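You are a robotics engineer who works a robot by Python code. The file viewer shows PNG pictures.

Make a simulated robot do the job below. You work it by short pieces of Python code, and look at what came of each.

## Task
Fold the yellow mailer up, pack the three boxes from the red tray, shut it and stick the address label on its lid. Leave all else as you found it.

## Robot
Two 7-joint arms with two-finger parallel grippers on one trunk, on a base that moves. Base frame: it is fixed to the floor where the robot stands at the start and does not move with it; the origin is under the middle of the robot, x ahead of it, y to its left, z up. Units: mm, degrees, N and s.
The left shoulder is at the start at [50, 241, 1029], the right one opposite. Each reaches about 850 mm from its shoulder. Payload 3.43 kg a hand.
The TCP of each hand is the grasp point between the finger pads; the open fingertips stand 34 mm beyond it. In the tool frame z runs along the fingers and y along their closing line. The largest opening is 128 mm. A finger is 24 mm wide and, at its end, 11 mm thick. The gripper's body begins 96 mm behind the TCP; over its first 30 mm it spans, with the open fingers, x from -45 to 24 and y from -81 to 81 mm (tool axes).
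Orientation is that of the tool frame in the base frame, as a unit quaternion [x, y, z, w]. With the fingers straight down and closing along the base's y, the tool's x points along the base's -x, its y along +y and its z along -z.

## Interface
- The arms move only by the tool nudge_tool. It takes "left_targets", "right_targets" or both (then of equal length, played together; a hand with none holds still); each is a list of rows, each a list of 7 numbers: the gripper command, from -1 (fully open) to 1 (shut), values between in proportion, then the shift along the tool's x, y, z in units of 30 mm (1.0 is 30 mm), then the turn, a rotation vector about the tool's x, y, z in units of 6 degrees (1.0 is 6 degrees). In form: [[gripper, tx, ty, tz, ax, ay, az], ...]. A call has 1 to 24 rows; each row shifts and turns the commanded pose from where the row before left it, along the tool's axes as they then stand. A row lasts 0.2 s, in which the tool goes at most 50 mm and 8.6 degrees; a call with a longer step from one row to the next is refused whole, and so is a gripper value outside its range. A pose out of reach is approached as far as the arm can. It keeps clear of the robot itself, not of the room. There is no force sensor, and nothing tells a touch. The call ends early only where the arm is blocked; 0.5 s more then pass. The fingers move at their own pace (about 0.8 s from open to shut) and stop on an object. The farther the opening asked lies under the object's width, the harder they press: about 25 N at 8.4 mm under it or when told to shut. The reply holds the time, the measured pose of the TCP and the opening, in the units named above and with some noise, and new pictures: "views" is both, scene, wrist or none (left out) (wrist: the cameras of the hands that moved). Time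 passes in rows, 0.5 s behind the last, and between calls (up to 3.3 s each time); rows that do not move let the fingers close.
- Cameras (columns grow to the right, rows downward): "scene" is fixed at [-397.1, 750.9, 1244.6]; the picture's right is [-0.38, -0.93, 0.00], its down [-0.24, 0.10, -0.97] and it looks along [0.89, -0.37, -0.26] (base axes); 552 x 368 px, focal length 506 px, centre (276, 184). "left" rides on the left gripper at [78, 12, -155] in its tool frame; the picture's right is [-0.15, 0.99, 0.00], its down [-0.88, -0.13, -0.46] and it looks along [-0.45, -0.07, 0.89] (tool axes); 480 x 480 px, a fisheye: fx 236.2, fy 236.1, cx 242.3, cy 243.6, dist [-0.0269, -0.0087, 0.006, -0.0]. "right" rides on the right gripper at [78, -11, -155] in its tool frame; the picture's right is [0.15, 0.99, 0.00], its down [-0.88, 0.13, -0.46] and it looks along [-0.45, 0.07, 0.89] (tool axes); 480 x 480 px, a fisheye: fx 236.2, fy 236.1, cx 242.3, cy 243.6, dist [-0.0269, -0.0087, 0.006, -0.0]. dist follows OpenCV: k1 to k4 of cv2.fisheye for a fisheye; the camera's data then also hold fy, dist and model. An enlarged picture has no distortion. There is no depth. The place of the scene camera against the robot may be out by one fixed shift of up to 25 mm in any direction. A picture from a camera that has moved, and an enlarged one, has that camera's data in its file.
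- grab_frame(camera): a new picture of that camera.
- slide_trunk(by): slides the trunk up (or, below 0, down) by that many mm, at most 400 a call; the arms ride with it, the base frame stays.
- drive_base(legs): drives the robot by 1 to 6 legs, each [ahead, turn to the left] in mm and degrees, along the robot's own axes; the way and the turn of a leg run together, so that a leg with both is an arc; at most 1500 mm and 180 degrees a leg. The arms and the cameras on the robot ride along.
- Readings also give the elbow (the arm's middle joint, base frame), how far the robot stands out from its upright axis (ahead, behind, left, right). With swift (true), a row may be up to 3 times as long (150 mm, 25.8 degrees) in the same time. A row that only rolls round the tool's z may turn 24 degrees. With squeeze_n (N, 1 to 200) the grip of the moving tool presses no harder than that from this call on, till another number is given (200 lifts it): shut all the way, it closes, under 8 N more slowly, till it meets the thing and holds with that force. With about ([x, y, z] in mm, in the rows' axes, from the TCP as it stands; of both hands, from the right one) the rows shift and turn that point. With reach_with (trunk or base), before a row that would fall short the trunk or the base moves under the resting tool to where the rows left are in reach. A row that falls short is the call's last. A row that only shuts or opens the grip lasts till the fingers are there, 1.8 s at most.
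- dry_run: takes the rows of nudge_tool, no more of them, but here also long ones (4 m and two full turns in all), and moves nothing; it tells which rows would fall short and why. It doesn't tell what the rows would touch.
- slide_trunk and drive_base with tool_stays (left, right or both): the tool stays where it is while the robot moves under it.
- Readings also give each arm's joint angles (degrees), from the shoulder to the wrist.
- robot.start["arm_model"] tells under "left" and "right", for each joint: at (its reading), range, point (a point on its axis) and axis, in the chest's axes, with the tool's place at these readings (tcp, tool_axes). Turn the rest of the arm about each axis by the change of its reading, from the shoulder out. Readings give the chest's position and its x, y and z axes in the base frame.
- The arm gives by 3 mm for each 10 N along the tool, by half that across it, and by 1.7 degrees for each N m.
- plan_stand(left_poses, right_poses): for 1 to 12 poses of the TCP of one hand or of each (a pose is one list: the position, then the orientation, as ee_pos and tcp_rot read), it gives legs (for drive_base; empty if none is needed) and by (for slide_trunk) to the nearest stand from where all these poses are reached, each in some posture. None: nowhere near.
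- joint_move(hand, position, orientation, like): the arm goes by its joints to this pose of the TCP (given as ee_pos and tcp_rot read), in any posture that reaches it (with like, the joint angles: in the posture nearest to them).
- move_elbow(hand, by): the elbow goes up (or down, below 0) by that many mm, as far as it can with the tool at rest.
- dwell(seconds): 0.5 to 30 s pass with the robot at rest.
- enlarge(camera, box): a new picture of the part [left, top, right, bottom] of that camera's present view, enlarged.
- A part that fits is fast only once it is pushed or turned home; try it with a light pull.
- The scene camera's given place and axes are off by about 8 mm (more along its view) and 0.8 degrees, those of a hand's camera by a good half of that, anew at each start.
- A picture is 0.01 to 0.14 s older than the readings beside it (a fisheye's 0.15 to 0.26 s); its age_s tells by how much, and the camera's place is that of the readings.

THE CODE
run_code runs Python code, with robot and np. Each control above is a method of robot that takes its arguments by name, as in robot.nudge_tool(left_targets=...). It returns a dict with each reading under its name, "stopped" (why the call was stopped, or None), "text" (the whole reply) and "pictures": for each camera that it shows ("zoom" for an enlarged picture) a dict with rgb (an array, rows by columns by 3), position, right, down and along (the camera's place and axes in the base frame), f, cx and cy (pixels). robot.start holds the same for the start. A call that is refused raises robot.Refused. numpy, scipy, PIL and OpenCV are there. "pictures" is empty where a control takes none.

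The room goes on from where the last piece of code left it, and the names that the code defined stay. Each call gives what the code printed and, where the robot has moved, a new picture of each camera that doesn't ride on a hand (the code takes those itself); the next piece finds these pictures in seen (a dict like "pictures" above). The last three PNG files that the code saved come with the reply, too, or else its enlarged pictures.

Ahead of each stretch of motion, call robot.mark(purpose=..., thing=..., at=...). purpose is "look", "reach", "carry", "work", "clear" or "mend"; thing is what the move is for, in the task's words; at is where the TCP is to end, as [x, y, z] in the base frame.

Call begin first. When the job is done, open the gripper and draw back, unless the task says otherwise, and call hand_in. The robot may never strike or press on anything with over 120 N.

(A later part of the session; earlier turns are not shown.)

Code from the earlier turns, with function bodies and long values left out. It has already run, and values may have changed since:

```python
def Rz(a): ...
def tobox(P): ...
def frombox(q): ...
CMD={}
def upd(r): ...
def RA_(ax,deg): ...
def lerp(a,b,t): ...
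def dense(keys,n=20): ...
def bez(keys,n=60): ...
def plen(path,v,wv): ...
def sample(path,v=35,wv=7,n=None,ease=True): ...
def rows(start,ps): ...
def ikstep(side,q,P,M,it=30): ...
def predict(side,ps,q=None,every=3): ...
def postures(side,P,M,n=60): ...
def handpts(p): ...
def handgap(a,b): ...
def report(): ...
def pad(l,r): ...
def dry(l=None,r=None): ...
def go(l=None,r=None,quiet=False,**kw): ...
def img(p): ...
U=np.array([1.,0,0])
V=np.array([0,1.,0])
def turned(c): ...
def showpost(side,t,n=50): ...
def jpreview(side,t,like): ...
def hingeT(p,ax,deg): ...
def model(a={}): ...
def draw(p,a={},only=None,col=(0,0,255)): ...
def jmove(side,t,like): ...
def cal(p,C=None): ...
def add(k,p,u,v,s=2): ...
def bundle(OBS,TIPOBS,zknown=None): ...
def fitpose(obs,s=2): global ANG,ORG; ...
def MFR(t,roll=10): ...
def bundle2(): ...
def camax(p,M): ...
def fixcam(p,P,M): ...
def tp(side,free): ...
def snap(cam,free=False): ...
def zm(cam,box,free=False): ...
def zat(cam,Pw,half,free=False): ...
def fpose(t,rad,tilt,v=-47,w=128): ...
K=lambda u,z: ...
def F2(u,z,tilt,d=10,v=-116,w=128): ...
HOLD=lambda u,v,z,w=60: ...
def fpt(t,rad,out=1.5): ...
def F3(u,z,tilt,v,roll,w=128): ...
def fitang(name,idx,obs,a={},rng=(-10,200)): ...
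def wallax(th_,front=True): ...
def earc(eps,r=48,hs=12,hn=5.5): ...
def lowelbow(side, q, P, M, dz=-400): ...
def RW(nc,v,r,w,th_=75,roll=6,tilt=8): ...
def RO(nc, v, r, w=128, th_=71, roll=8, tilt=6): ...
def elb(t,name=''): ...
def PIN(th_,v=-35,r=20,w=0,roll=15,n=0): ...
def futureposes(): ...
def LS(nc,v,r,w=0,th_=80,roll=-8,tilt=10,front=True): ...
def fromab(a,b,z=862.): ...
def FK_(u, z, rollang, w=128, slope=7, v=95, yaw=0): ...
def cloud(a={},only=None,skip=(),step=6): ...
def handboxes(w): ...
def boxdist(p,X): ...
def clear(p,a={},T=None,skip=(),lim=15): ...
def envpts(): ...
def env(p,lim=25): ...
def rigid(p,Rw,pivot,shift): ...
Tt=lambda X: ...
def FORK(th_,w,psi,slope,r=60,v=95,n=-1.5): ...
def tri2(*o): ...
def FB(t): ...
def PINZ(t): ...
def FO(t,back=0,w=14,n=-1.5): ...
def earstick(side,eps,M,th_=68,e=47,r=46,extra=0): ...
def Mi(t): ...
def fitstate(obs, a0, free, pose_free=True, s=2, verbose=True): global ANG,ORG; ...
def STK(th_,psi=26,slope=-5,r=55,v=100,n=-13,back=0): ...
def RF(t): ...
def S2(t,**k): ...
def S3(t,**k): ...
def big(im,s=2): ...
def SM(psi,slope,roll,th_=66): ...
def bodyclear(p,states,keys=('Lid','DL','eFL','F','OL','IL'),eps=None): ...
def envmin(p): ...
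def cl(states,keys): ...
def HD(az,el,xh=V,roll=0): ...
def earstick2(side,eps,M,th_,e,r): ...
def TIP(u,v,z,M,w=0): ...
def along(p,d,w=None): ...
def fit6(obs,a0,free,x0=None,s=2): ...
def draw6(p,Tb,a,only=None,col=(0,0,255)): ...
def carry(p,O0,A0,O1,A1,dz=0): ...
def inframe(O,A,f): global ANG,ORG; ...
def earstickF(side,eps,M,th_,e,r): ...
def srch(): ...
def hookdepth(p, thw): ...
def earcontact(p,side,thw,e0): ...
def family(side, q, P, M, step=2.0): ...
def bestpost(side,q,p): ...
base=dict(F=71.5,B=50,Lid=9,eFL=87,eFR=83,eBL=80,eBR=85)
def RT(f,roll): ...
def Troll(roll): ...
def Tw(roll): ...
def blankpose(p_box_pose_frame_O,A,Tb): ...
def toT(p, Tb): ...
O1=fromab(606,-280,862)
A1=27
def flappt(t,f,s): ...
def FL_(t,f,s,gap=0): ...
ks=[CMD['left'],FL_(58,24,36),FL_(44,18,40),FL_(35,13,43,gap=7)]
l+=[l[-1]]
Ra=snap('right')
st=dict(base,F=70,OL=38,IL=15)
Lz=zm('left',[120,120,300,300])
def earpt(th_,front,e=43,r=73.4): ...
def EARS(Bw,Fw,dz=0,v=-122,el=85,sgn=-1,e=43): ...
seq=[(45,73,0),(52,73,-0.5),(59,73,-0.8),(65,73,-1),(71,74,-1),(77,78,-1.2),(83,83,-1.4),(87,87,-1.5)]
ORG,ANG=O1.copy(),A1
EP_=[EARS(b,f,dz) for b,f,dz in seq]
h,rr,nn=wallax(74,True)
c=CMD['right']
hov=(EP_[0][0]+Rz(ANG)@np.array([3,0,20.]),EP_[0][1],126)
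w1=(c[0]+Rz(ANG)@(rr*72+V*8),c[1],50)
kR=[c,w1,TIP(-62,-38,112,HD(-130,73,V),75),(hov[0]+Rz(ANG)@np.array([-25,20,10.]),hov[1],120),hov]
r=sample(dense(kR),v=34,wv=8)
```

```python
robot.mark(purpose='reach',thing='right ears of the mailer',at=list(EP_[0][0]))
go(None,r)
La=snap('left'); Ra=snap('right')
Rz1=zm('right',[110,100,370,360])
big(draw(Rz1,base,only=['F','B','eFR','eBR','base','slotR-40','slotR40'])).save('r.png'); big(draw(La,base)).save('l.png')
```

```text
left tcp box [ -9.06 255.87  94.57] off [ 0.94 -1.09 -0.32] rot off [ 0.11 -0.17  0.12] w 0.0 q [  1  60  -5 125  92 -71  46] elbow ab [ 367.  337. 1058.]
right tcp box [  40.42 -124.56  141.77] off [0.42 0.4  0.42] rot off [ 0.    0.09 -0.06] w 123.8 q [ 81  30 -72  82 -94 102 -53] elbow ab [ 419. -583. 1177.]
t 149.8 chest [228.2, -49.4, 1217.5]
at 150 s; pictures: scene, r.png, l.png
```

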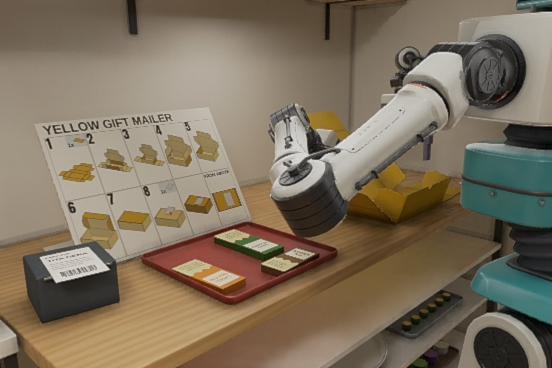

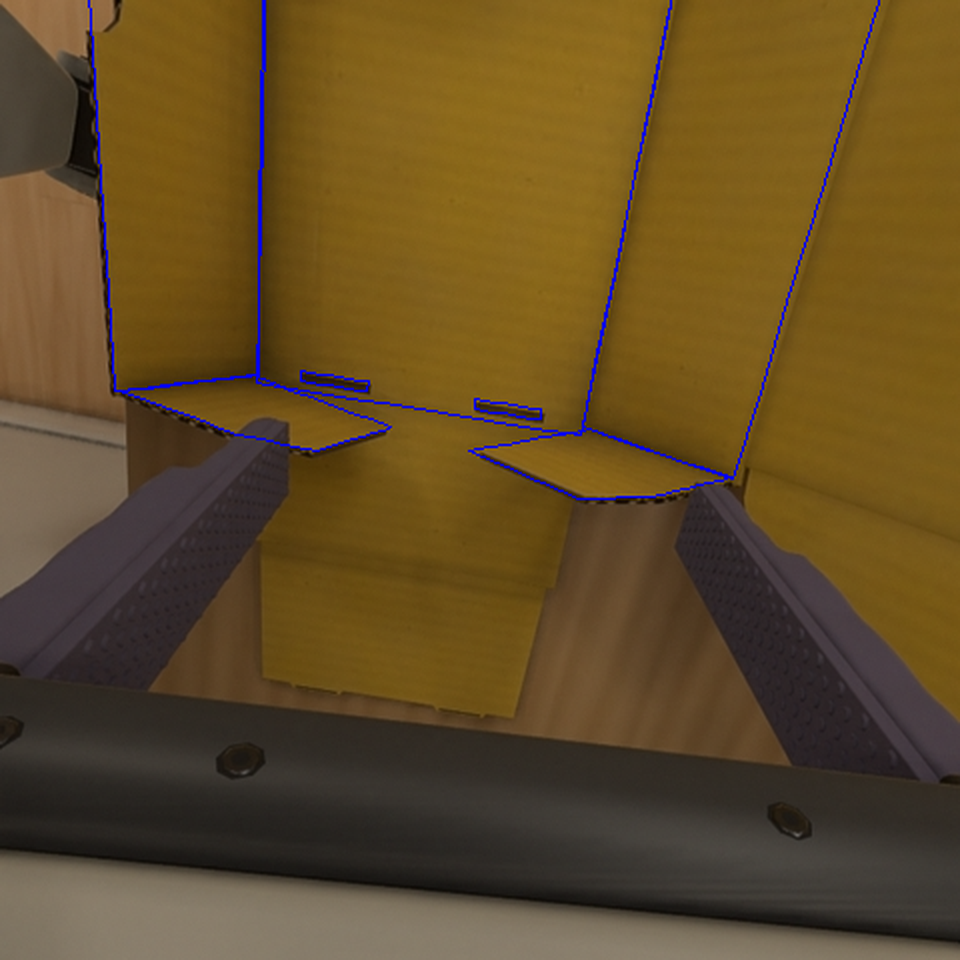

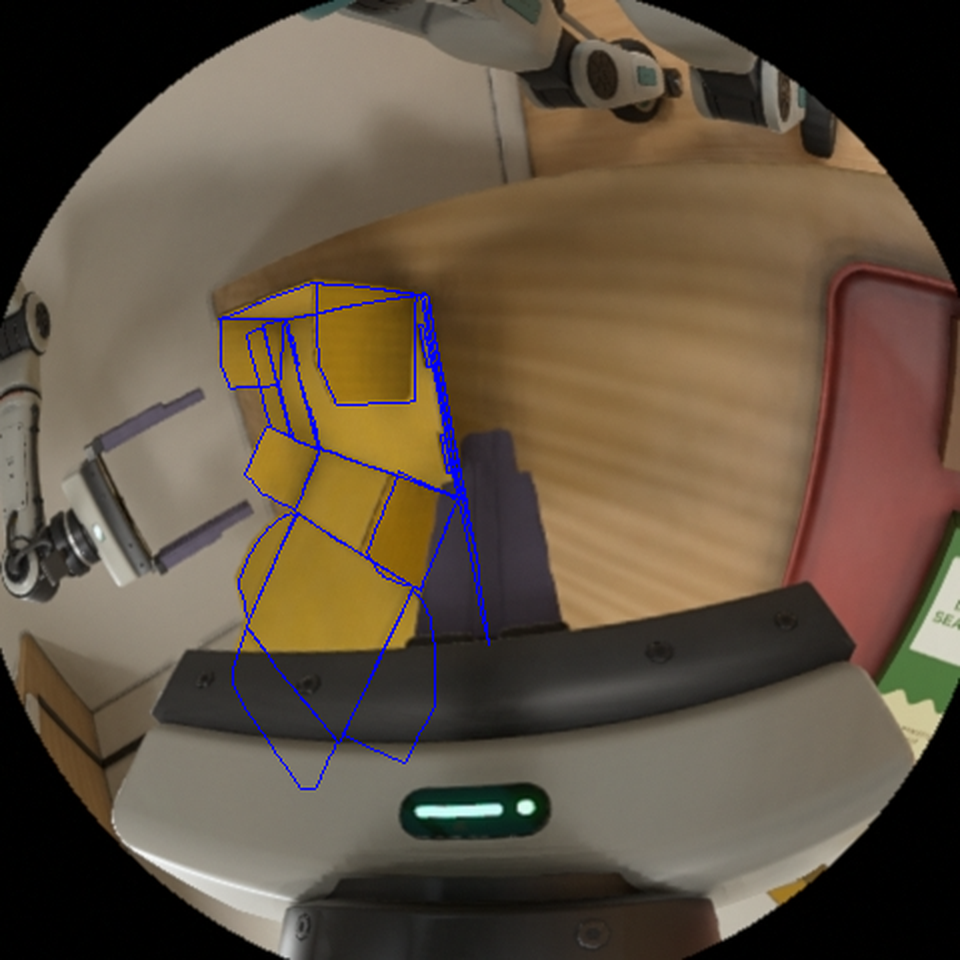

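```python
r=[lerp(CMD['right'],EP_[0],0.6)]+EP_[:5]
robot.mark(purpose='work',thing='front and back walls of the mailer',at=list(EP_[-1][0]))
go(None,r)
La=snap('left')
Rz1=zm('right',[110,100,370,360]); st=dict(base,B=71,F=74)
big(draw(Rz1,st,only=['F','B','eFR','eBR','base','slotR-40','slotR40'])).save('r.png'); big(draw(La,st)).save('l.png')
```

```text
left tcp box [ -9.33 256.    94.47] off [ 0.67 -0.95 -0.42] rot off [-0.13 -0.11  0.13] w 0.0 q [  1  60  -5 125  92 -71  46] elbow ab [ 365.  338. 1058.]
right tcp box [   2.28 -122.98  120.97] off [0.41 1.99 3.69] rot off [-0.   -0.21 -0.02] w 114.7 q [ 76  39 -72  98 -96  97 -47] elbow ab [ 383. -615. 1162.]
t 151.6 chest [227.8, -49.4, 1217.6]
at 152 s; pictures: scene, r.png, l.png
```

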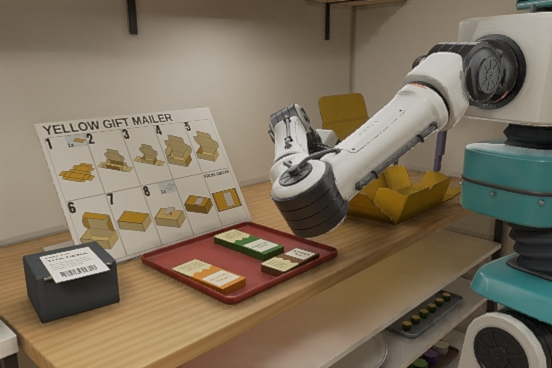

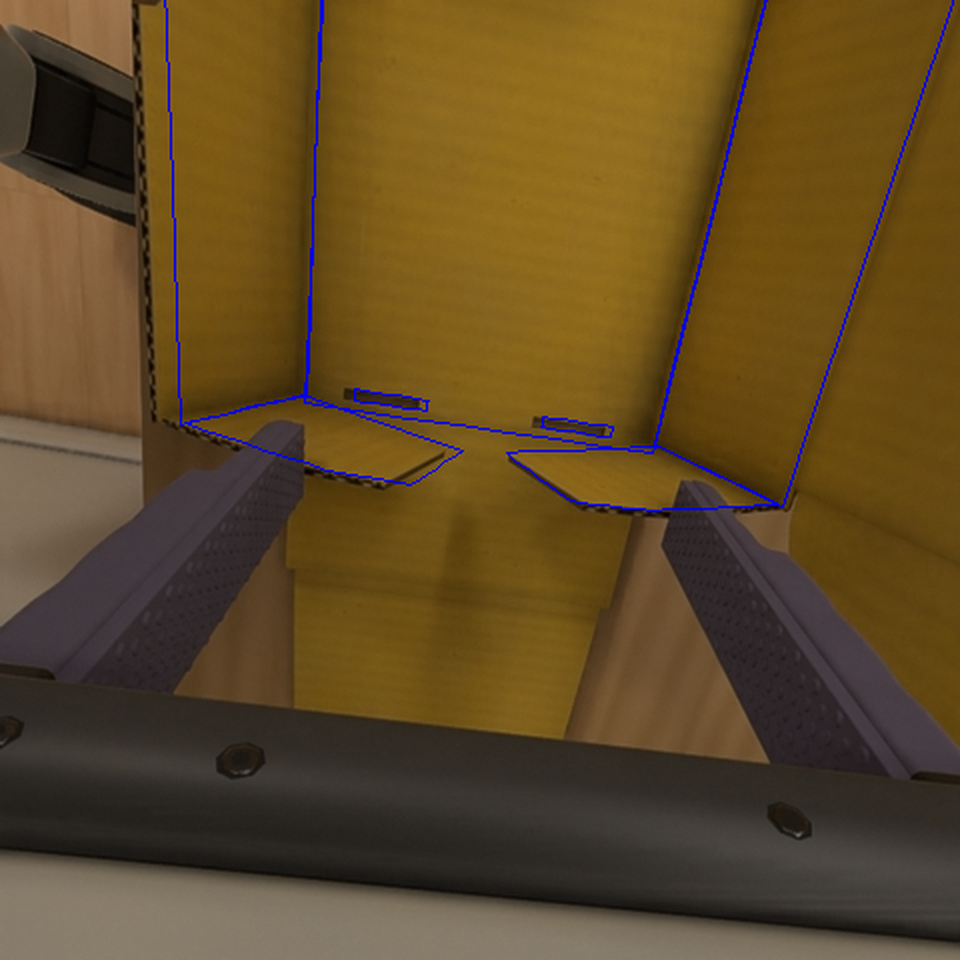

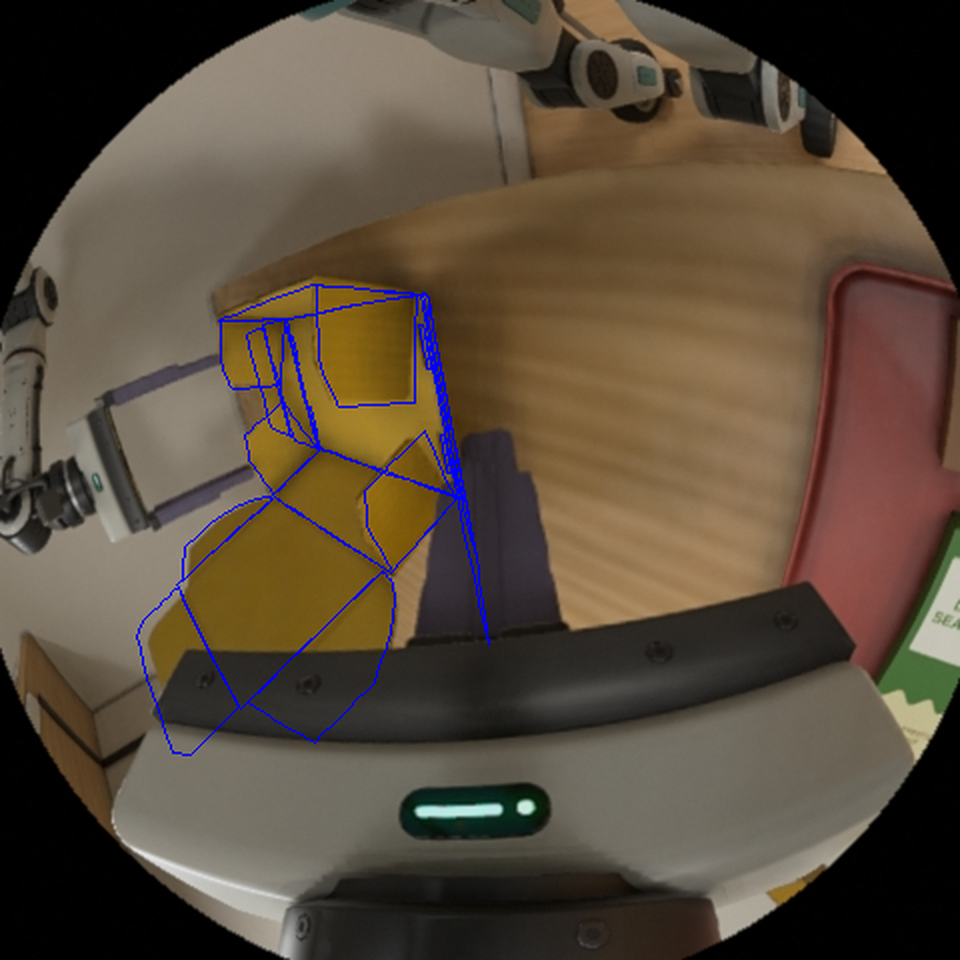

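```python
ME=HD(-90,85,V)
def EQ(w,z,u=2.2,v=-123): return TIP(u,v,z,ME,w)
r=[EQ(102,82.2),EQ(88,80),EQ(75,77.2),EQ(65,75)]
predict('right',r,every=1)
go(None,r)
La=snap('left')
Rz1=zm('right',[110,100,370,360]); st=dict(base,B=87,F=87,Lid=0)
big(draw(Rz1,st,only=['F','B','eFR','eBR','base','slotR-40','slotR40'])).save('r.png'); 
Lz=zm('left',[70,120,270,320]); big(draw(Lz,st)).save('l.png')
Sz=zat('scene',frombox((0,0,130)),70); big(draw(Sz,st)).save('s.png')
```

```text
right 0 [ 76  38 -72  97 -96  97 -48] err 0 elbow ab [ 384. -616. 1162.] wrist [ 613. -426. 1210.]
right 1 [ 76  38 -72  97 -96  96 -48] err 0 elbow ab [ 384. -616. 1161.] wrist [ 613. -426. 1208.]
right 2 [ 75  38 -73  97 -97  96 -48] err 0 elbow ab [ 384. -616. 1159.] wrist [ 613. -426. 1205.]
right 3 [ 75  39 -73  97 -97  96 -48] err 0 elbow ab [ 384. -616. 1159.] wrist [ 613. -426. 1203.]
left tcp box [-10.17 257.66  95.07] off [-0.17  0.71  0.18] rot off [-0.13 -0.11  0.13] w 0.0 q [  1  60  -5 125  92 -71  46] elbow ab [ 365.  338. 1058.]
right tcp box [   1.28 -125.61  114.67] off [-0.92  0.36  5.8 ] rot off [-0.28 -0.46 -0.17] w 64.7 q [ 76  39 -72  98 -97  96 -47] elbow ab [ 382. -616. 1164.]
t 152.6 chest [227.1, -48.6, 1217.3]
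at 153 s; pictures: scene, r.png, l.png, s.png
```

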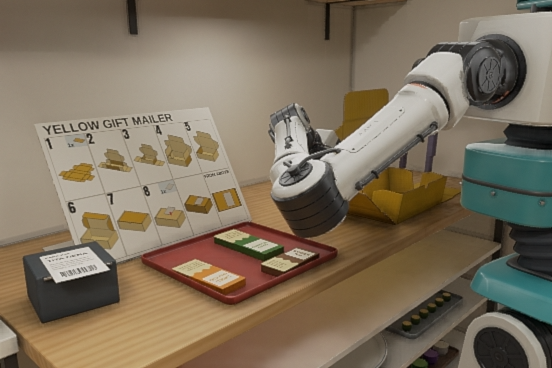

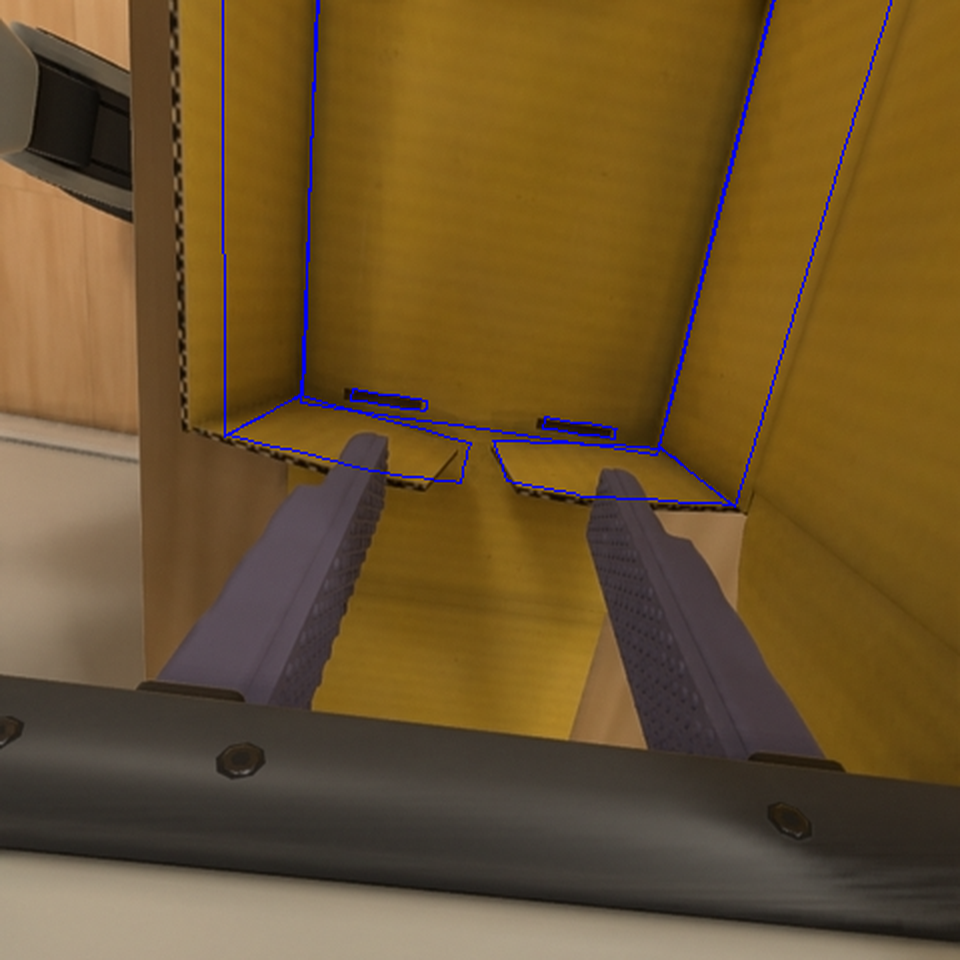

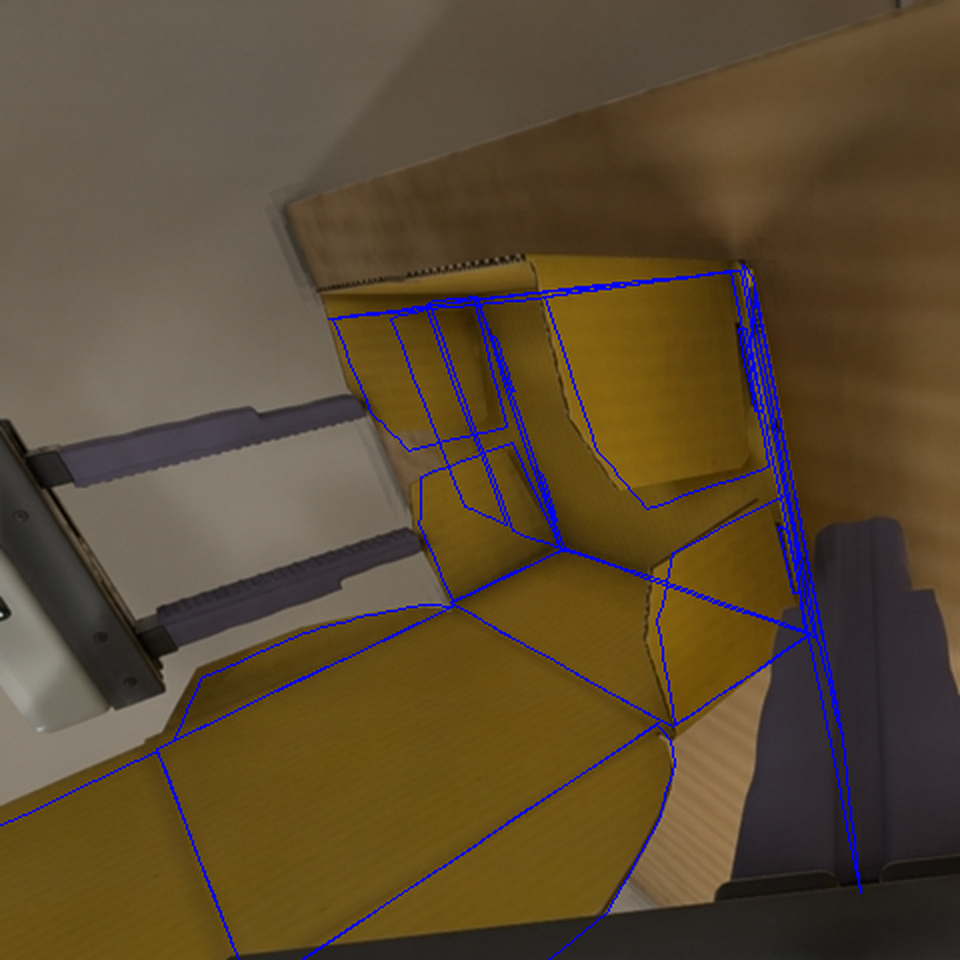

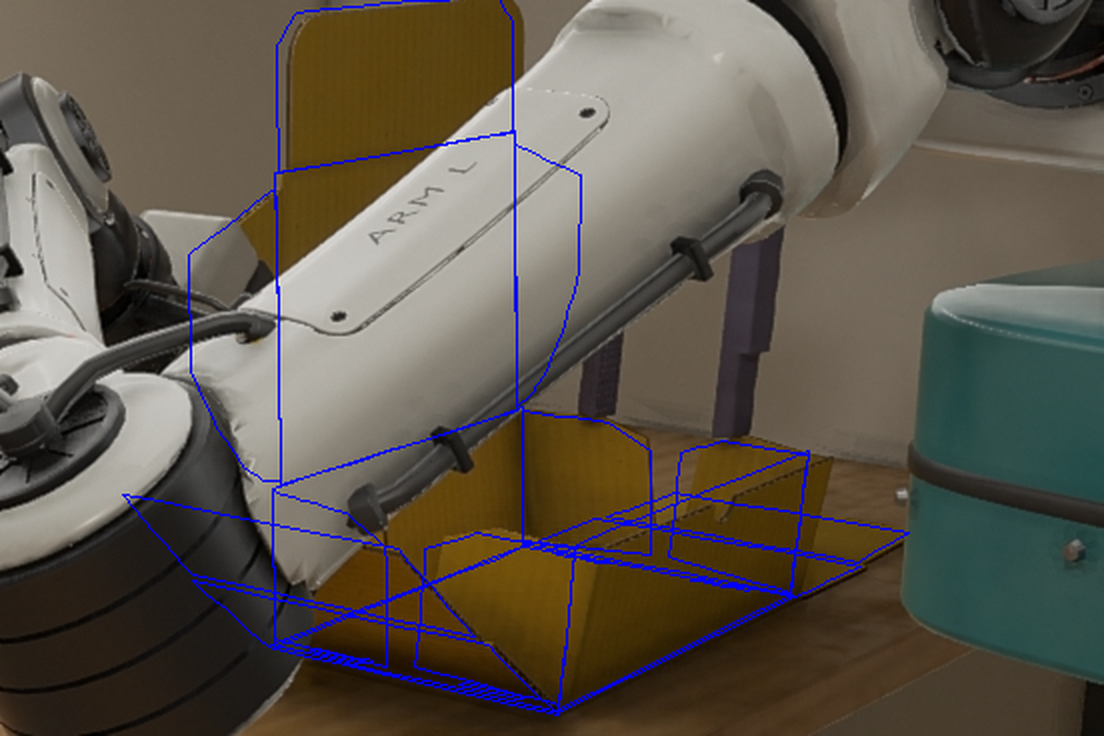

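```python
Rz2=zm('right',[140,170,340,280])
big(img(Rz2)).save('r.png')
obs=[('R1',None,Rz1,386,399),('R2',None,Rz1,575,428),('F',1,Rz1,184,429),('eFR',2,Rz1,427,488),('eBR',2,Rz1,516,488),('eBR',4,Rz1,745,511),('F',2,Lz,530,257),('eFL',2,Lz,621,489),('eBL',2,Lz,651,569),('eBL',4,Lz,676,733),('F',1,Sz,833,457),('F',2,Sz,597,565)]
sv=(ORG.copy(),ANG); st=fitstate(obs,dict(base,B=85,F=79),['B','F','eFR','eBR','eFL','eBL'])
print(Rz2['rgb'].shape)
```

```text
pose [666.84   4.81 862.  ] 26.65 ab [ 604.93 -280.63  862.  ] {'F': 79.0, 'B': 82.3, 'Lid': 5, 'eFL': 84.9, 'eFR': 83.0, 'eBL': 85.3, 'eBR': 85.5, 'OL': 37, 'IL': 4} 
 res [-0.4  0.3  0.3  0.3  0.   0.1 -0.9 -0.2  0.6  0.1 -0.6 -0.6 -0.1  0.3 -0.   0.6  0.4 -0.9  1.2  1.1  0.  -0.2  1.  -5.9]
(480, 480, 3)
at 153 s; pictures: r.png
```

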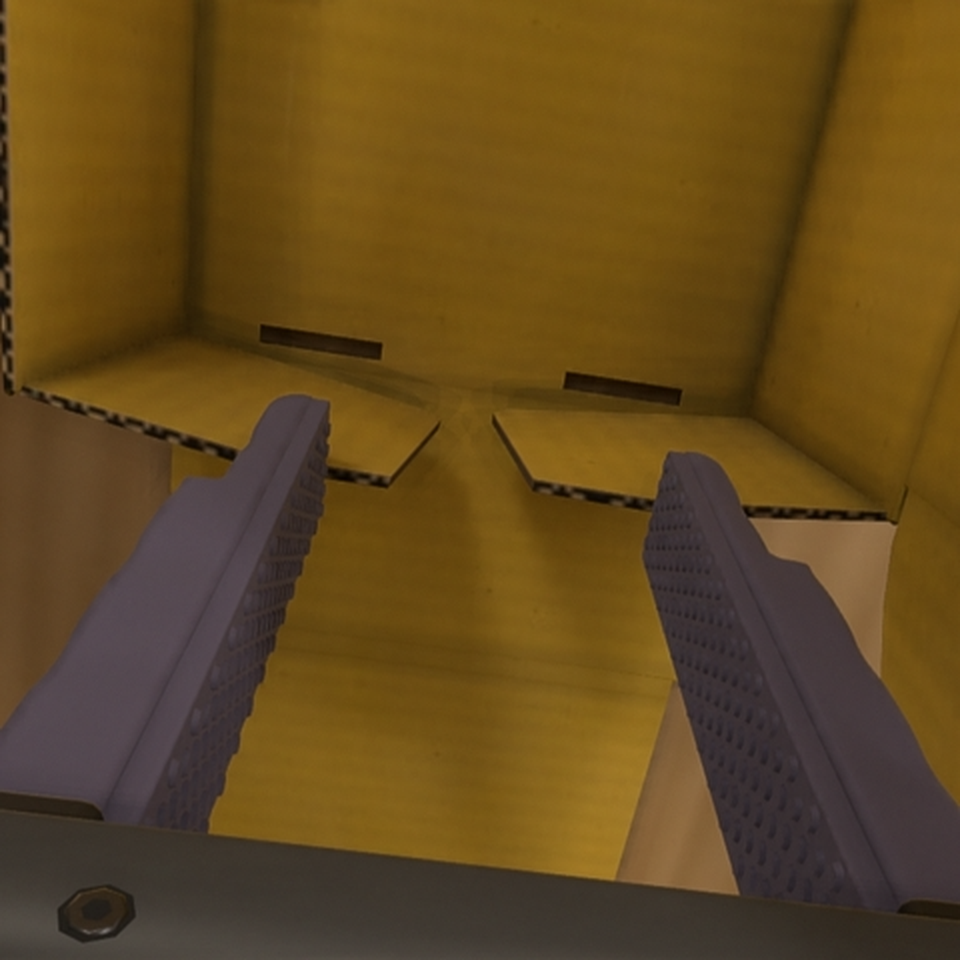

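```python
c=CMD['right']; tipc=c[0]+c[1][:,2]*34
def Radj(t,du,dz,tilt,w): 
    p=rigid(c,RA_(-Rz(ANG)@V,tilt*t),tipc,Rz(ANG)@np.array([du*t,0,dz*t])); return (p[0],p[1],w)
r=[Radj(0.3,2.0,-4.8,2.4,65),Radj(0.6,2.0,-4.8,2.4,58),Radj(0.85,2.0,-4.8,2.4,52),Radj(1,2.0,-4.8,2.4,46)]
go(None,r)
Rz1=zm('right',[110,100,370,360]); st=dict(st,B=88,F=88,Lid=0)
big(draw(Rz1,st,only=['F','B','eFR','eBR','base','slotR-40','slotR40'])).save('r.png'); 
Lz=zm('left',[70,120,270,320]); big(draw(Lz,st)).save('l.png')
```

```text
left tcp box [-10.65 258.2   94.97] off [-0.17  0.71  0.08] rot off [-0.13 -0.11  0.13] w 0.0 q [  1  60  -5 125  92 -71  46] elbow ab [ 365.  338. 1058.]
right tcp box [   4.11 -123.92  109.57] off [-0.52  1.42  5.52] rot off [-0.1  -0.53 -0.02] w 45.7 q [ 75  40 -72 100 -98  94 -47] elbow ab [ 379. -619. 1158.]
t 154.0 chest [227.2, -48.5, 1217.2]
at 154 s; pictures: scene, r.png, l.png
```

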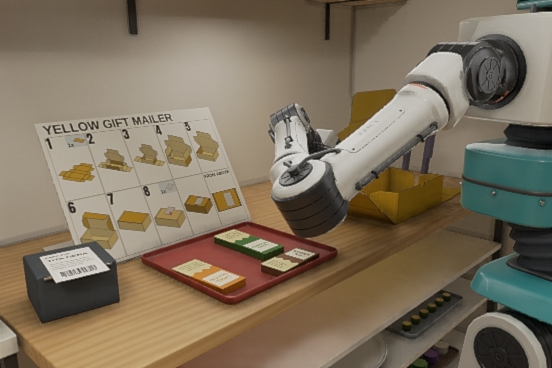

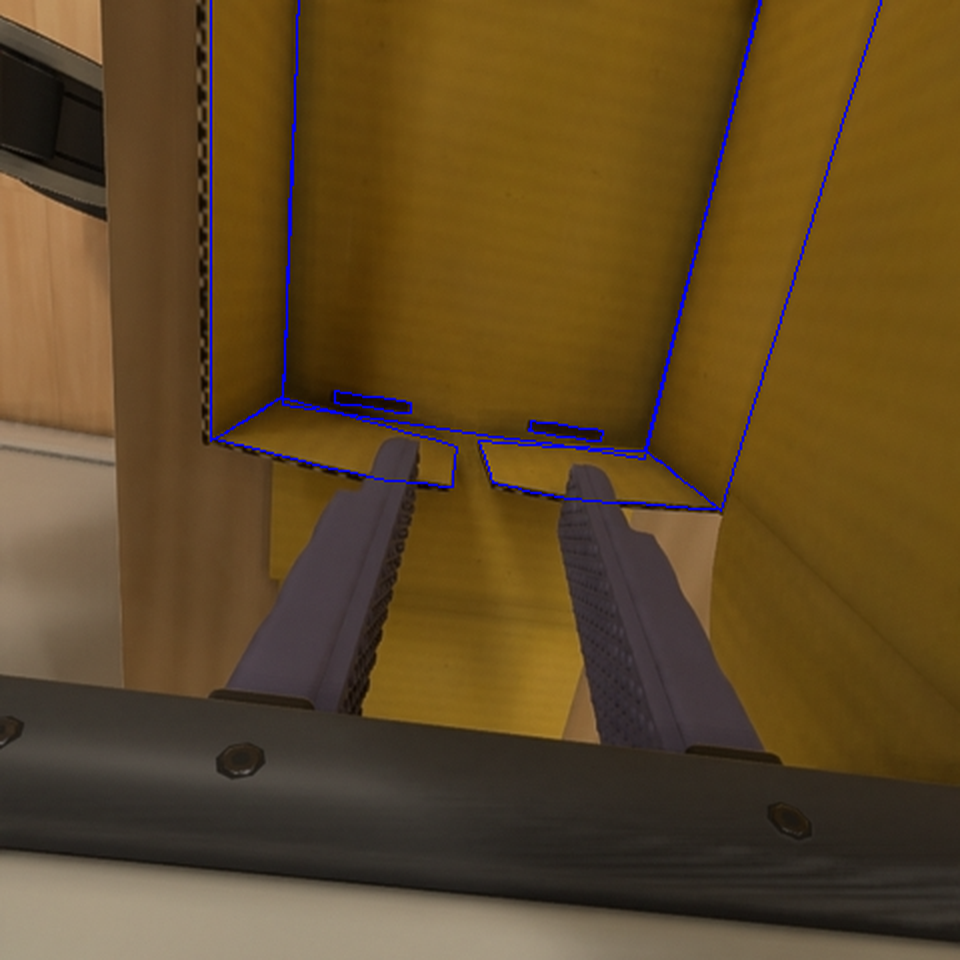

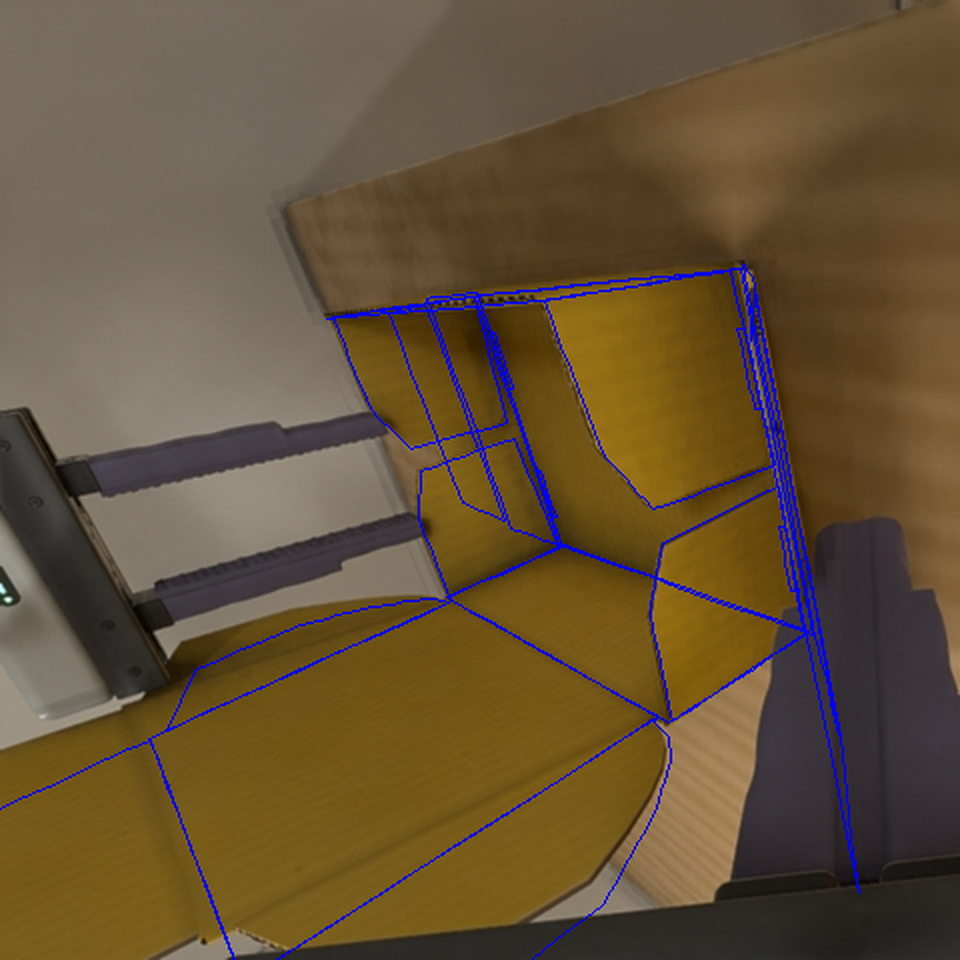

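```python
La=snap('left'); Sz=zat('scene',frombox((70,60,190)),60)
st=dict(st,F=86.7,B=87.5,Lid=7,DL=3)
Lz2=zm('left',[90,200,290,400])
big(draw(Lz2,st,only=['Lid','DL','T','B','DR'])).save('l.png'); big(draw(Sz,st,only=['Lid','DL','T','B','DR'])).save('s.png')
Ra=snap('right'); big(draw(Ra,st,only=['Lid','DL','T','B','DR'])).save('r.png')
```

```text
at 154 s; pictures: l.png, s.png, r.png
```

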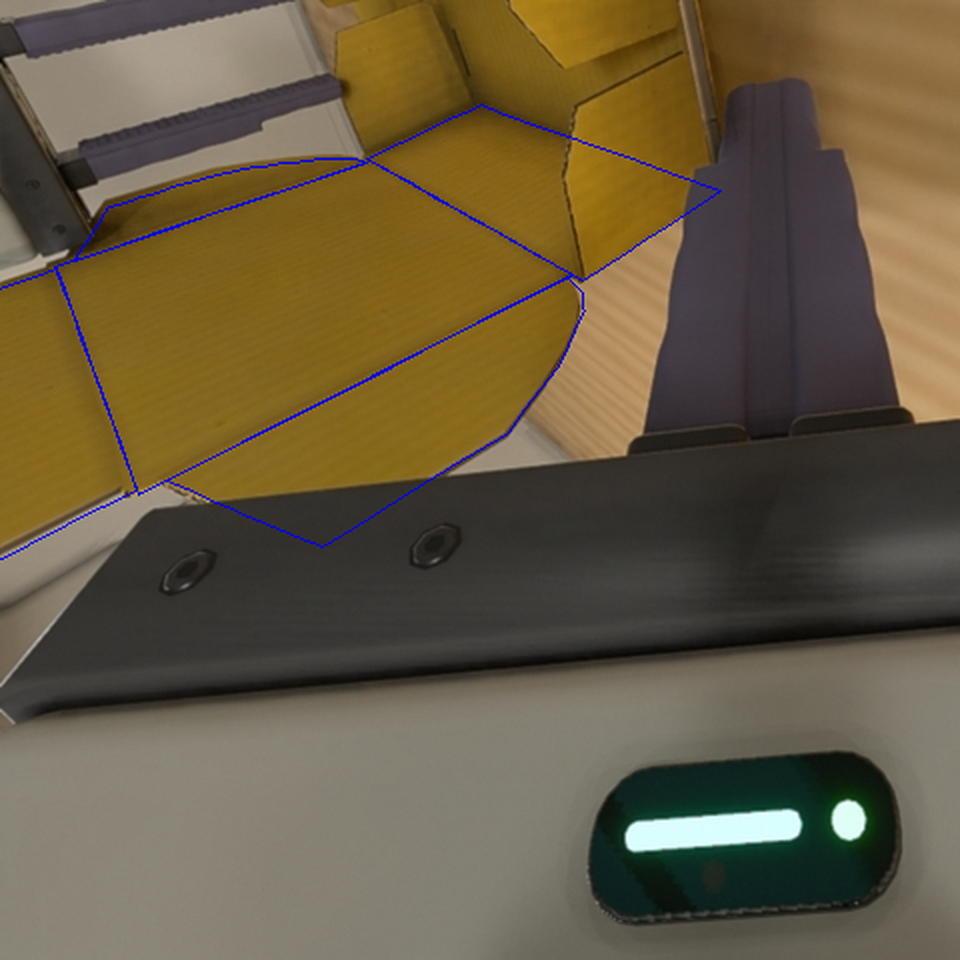

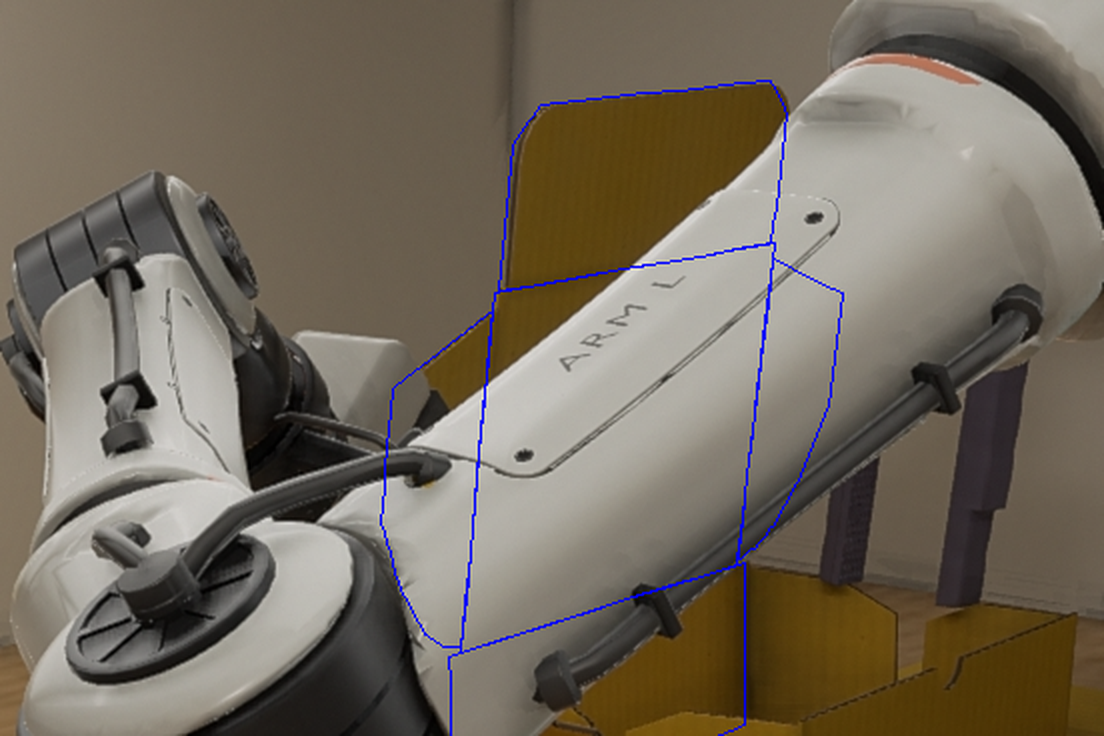

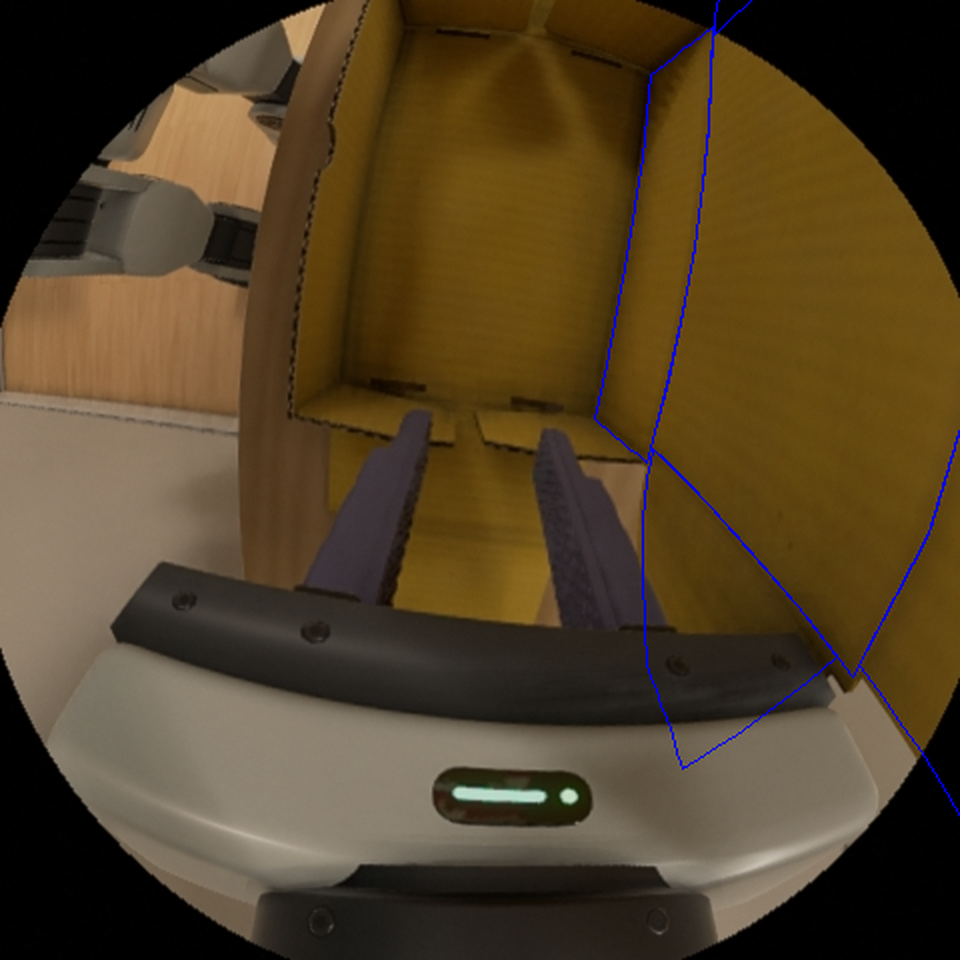

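```python
UL=-15
def WR(beta,qv,qz,w,sgn=1,u=None):
    b=np.radians(beta); c_=np.array([qv,qz])-w/2*np.array([np.cos(b),-np.sin(b)])
    return TIP(UL if u is None else u,sgn*c_[0],c_[1],HD(90*sgn,90-beta,-U),w)
KA=[CMD['left'],FL_(46,13,40),FL_(60,20,35),FL_(76,27,31)]
KB=[WR(44,151,82,54),WR(44,139,69,54),WR(37,127,66,47),WR(26,123.5,62,45),WR(13,123.3,52,42),WR(4,123.2,37,37),WR(0,123,21,32)]
lA=sample(dense(KA),v=24,wv=8); lB=KB
st=dict(st,B=85.3,Lid=7)
for p in lA+lB: print(np.round(tobox(p[0]+p[1][:,2]*34)),round(p[2]),clear(p,st,skip=('OL','IL','slotL-40','slotL40'),lim=22),env(p,30),round(handgap(p,CMD['right'])))
predict('left',lA+lB,every=2)
# 2D quasi-static check, frictionless
from scipy.optimize import minimize
def chain(x):
    t,f1,f2=np.radians(x); P0=np.array([121.5,1.5]); P1=P0+78.5*np.array([np.cos(t),np.sin(t)]); P2=P1+7*np.array([np.cos(t+f1),np.sin(t+f1)]); a=t+f1+f2
    return P0,P1,P2,P2+76*np.array([np.cos(a),np.sin(a)]),P2+81*np.array([np.cos(a),np.sin(a)])
def sim2d(ps,x0=(37,2,2),rest=(37,2,2)):
    x=np.array(x0,float); rest=np.array(rest,float); out=[]
    for p in ps:
        M=Rz(ANG).T@p[1]; c_=tobox(p[0]); w=p[2]; sg=np.sign(c_[1]); Y=M[1:,1]*[sg,1]; Z=M[1:,2]*[sg,1]; c2=c_[1:]*[sg,1]
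        boxes=[(s*(w/2+5.5),13,5.5,21) for s in(1,-1)]+[(s*(w/2+9),-52,9,44) for s in(1,-1)]
        def E(x):
            P=chain(x); pts=np.concatenate([np.linspace(P[0],P[1],60),np.linspace(P[1],P[2],6),np.linspace(P[2],P[3],60)])-c2
            y,z=pts@Y,pts@Z; pen=0
            for cy,cz,hy,hz in boxes:
                dy,dz=np.abs(y-cy)-hy,np.abs(z-cz)-hz; d=np.hypot(np.maximum(dy,0),np.maximum(dz,0))+np.minimum(np.maximum(dy,dz),0)
                pen+=(np.maximum(1.5-d,0)**2).sum()
            pen+=max(x[0]-90.3,0)**2*5+max(3-P[4][1],0)**2*5
            return ((x-np.maximum(rest,0.5*x))**2).sum()*0.02+pen*3
        x=minimize(E,x,method='Nelder-Mead',options=dict(xatol=.05,fatol=1e-3,initial_simplex=np.vstack([x,x+np.eye(3)*1.5]))).x; rest=np.maximum(rest,0.5*x); out.append(x.copy())
    return np.array(out)
path=sample(dense(KA+KB,n=20),v=2.0,wv=1.5,ease=False); X=sim2d(path)
for p,x in list(zip(path,X))[::8]+[(path[-1],X[-1])]: print(np.round(tobox(p[0]+p[1][:,2]*34)[1:]),round(p[2]),'O %.0f I abs %.0f'%(x[0],x.sum()),np.round(chain(x)[3]))
```

```text
[-12. 225.  78.] 0 [] [] 299
[-15. 207.  91.] 0 [] [] 281
[-15. 187.  99.] 0 [] [] 261
[-15. 166. 105.] 0 [] [] 239
[-15. 150. 107.] 0 [] [] 223
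[-15. 142. 108.] 0 [] [] 216
[-15. 132. 101.] 54 [] [] 194
[-15. 120.  88.] 54 ['eFL/f+ 15', 'eBL/f+ 20'] [] 192
[-15. 108.  80.] 47 ['eFL/f+ 3', 'eBL/f+ 13'] [] 165
[-15. 103.  72.] 45 ['eFL/f+ -0', 'eBL/f+ 12'] [] 132
[-15. 103.  57.] 42 ['eFL/f+ -1', 'eBL/f+ 11'] [] 104
[-15. 105.  38.] 37 ['eFL/f+ -1', 'eBL/f+ 10'] [] 81
[-15. 107.  21.] 32 ['base/f- 18', 'eFL/f+ -1', 'eBL/f+ 9'] ['table 21'] 78
left 0 [  4  59  -7 126  91 -72  49] err 0 elbow ab [ 374.  335. 1057.] wrist [ 582.  131. 1131.]
left 2 [ 15  55 -15 128  87 -75  58] err 0 elbow ab [ 406.  313. 1045.] wrist [ 581.   94. 1153.]
left 4 [ 23  49 -22 128  82 -78  65] err 0 elbow ab [ 434.  284. 1031.] wrist [ 582.   56. 1160.]
left 6 [ 25  45 -26 127  78 -78  66] err 0 elbow ab [ 442.  269. 1022.] wrist [ 582.   38. 1154.]
left 8 [ 33  39 -35 125  70 -84  73] err 0 elbow ab [ 471.  232. 1017.] wrist [ 584.  -10. 1155.]
left 10 [  56   28  -59  115   68 -100   88] err 0 elbow ab [ 548.  160. 1070.] wrist [ 586. -118. 1179.]
left 12 [  66   23  -76  105   70 -100   92] err 0 elbow ab [ 573.  123. 1105.] wrist [ 587. -174. 1150.]
[232.  72.] 0 O 37 I abs 42 [246. 104.]
[220.  82.] 0 O 41 I abs 51 [233. 117.]
[207.  91.] 0 O 46 I abs 62 [215. 131.]
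[193.  97.] 0 O 48 I abs 80 [190. 141.]
[178. 103.] 0 O 56 I abs 89 [170. 149.]
[162. 105.] 0 O 59 I abs 104 [144. 150.]
[146. 108.] 0 O 62 I abs 119 [121. 144.]
[133. 102.] 48 O 64 I abs 136 [ 99. 132.]
[122.  90.] 54 O 78 I abs 145 [ 72. 128.]
[110.  81.] 48 O 90 I abs 160 [ 45. 112.]
[104.  73.] 45 O 89 I abs 184 [41. 79.]
[103.  59.] 42 O 89 I abs 209 [49. 45.]
[104.  43.] 38 O 89 I abs 230 [67. 21.]
[106.  27.] 34 O 89 I abs 245 [84. 12.]
[107.  21.] 32 O 90 I abs 250 [88.  9.]
at 154 s; pictures: none, as the robot has not moved
```

```python
c=CMD['right']; tipc=c[0]+c[1][:,2]*34
ra=Radj(1,1.6,0.7,1.6,c[2]+3.4)
robot.mark(purpose='work',thing='left side wall of the mailer',at=list(lB[-1][0]))
go([CMD['left']]+lA,[ra]*(len(lA)+1))
Rz1=zm('right',[110,100,370,360]); st=dict(st,OL=74,IL=32,eFL=88,eBL=88)
big(draw(Rz1,st,only=['F','B','eFR','eBR','base','slotR-40','slotR40'])).save('r.png'); 
Lz=zm('left',[110,100,350,340]); big(draw(Lz,st,only=['F','OL','IL','DL','base','B'])).save('l.png')
```

```text
left tcp box [-15.13 165.01 131.87] off [-0.13 -0.85 -0.8 ] rot off [ 0.03 -0.07  0.07] w 0.0 q [ 25  47 -24 128  80 -78  66] elbow ab [ 439.  276. 1028.]
right tcp box [   4.33 -123.7   109.87] off [-0.95  1.65  5.18] rot off [-0.11 -0.42  0.01] w 48.8 q [  74   41  -72  102 -100   93  -46] elbow ab [ 375. -623. 1158.]
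t 155.8 chest [227.1, -48.5, 1217.2]
at 156 s; pictures: scene, r.png, l.png
```

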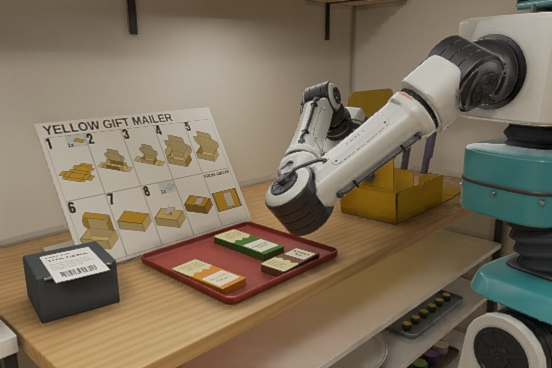

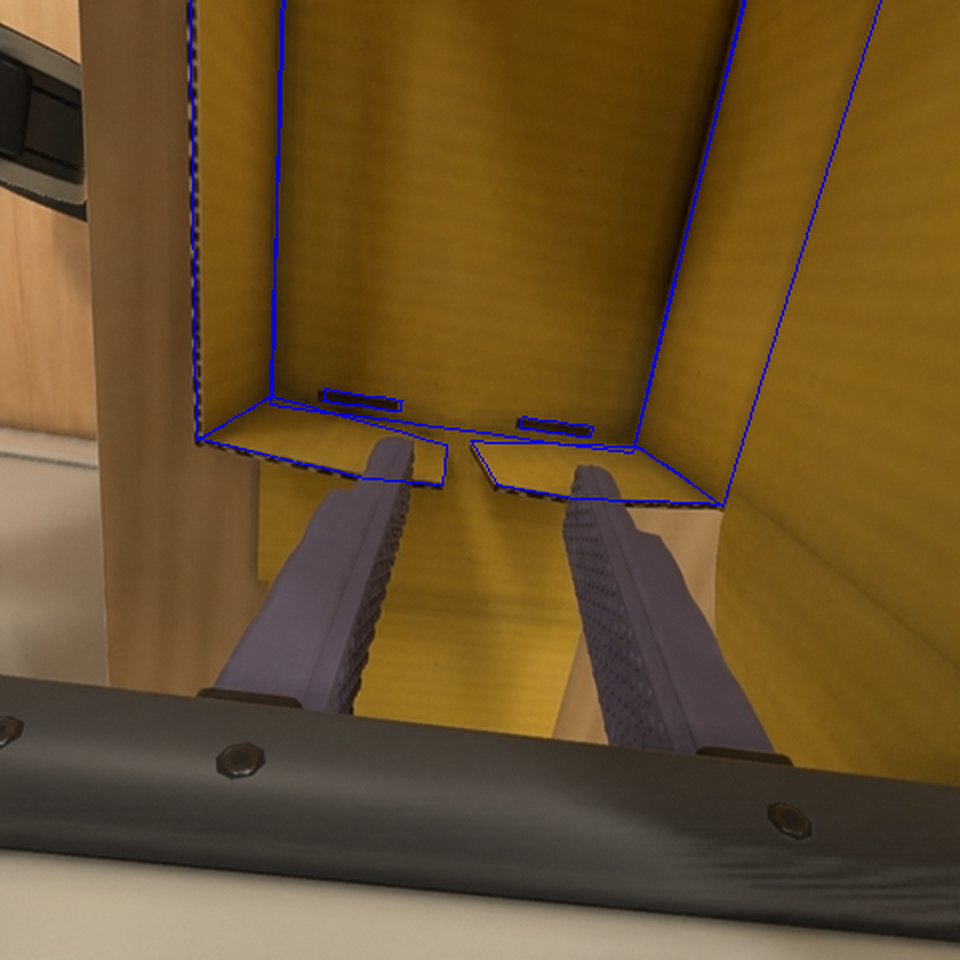

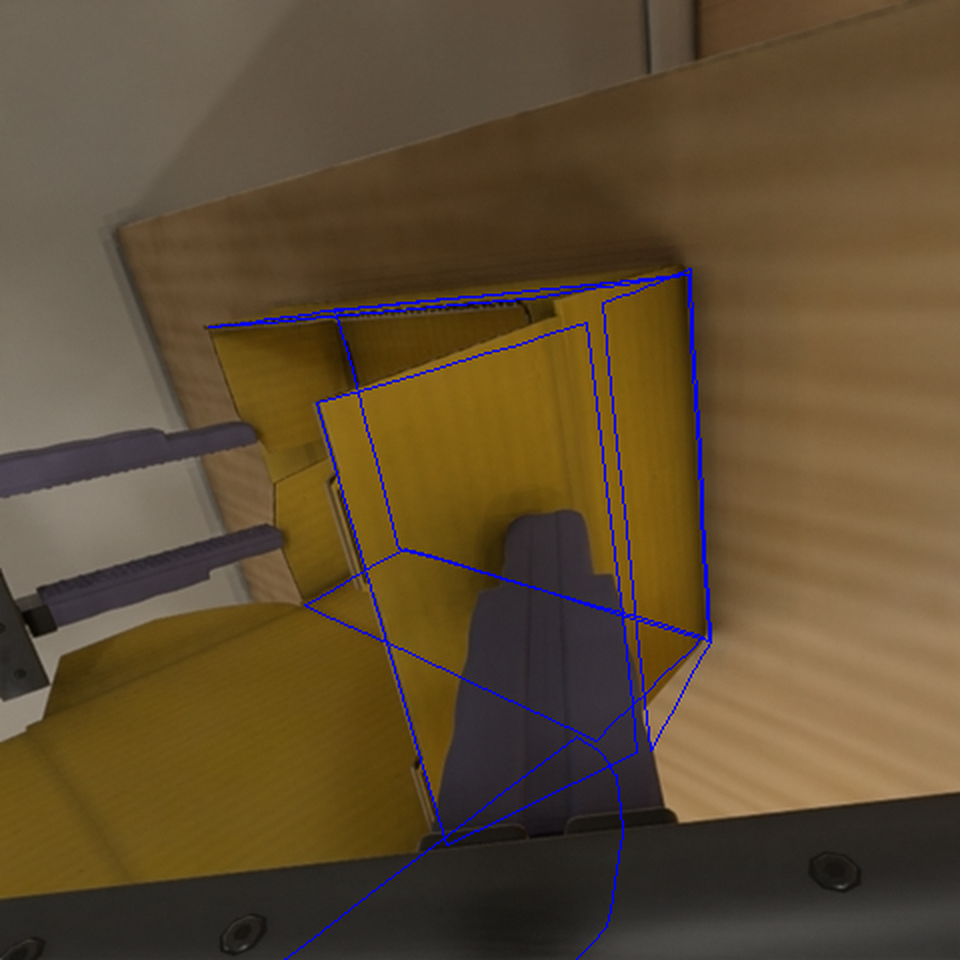

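```python
c=CMD['left']
l=[(lerp(c,WR(44,148,86,50),0.5)[0],c[1],50),WR(44,149,85,50),WR(44,143,76,50),WR(43,136,69,50),WR(37,127,66,46),WR(31,124.3,64,45),WR(25,123.5,62,45)]
go(l,None)
st=dict(st,OL=89,IL=96)
Lz=zm('left',[110,100,350,340]); big(draw(Lz,st,only=['F','OL','IL','DL','base','B'])).save('l.png')
Ra=snap('right'); big(draw(Ra,st,only=['F','B','IL','base'])).save('r.png')
Sz=zat('scene',frombox((0,60,70)),45); big(draw(Sz,st,only=['F','OL','IL'])).save('s.png')
```

```text
left tcp box [-14.98 117.83 103.37] off [0.02 0.35 1.04] rot off [-0.13 -0.35 -0.04] w 45.3 q [ 43  32 -43 121  66 -96  80] elbow ab [ 510.  186. 1030.]
right tcp box [   4.56 -123.25  109.67] off [-0.72  2.09  4.98] rot off [ 0.11 -0.55 -0.09] w 48.6 q [  74   41  -72  102 -100   93  -46] elbow ab [ 375. -623. 1158.]
t 157.7 chest [227.0, -48.4, 1217.2]
at 158 s; pictures: scene, l.png, r.png, s.png
```

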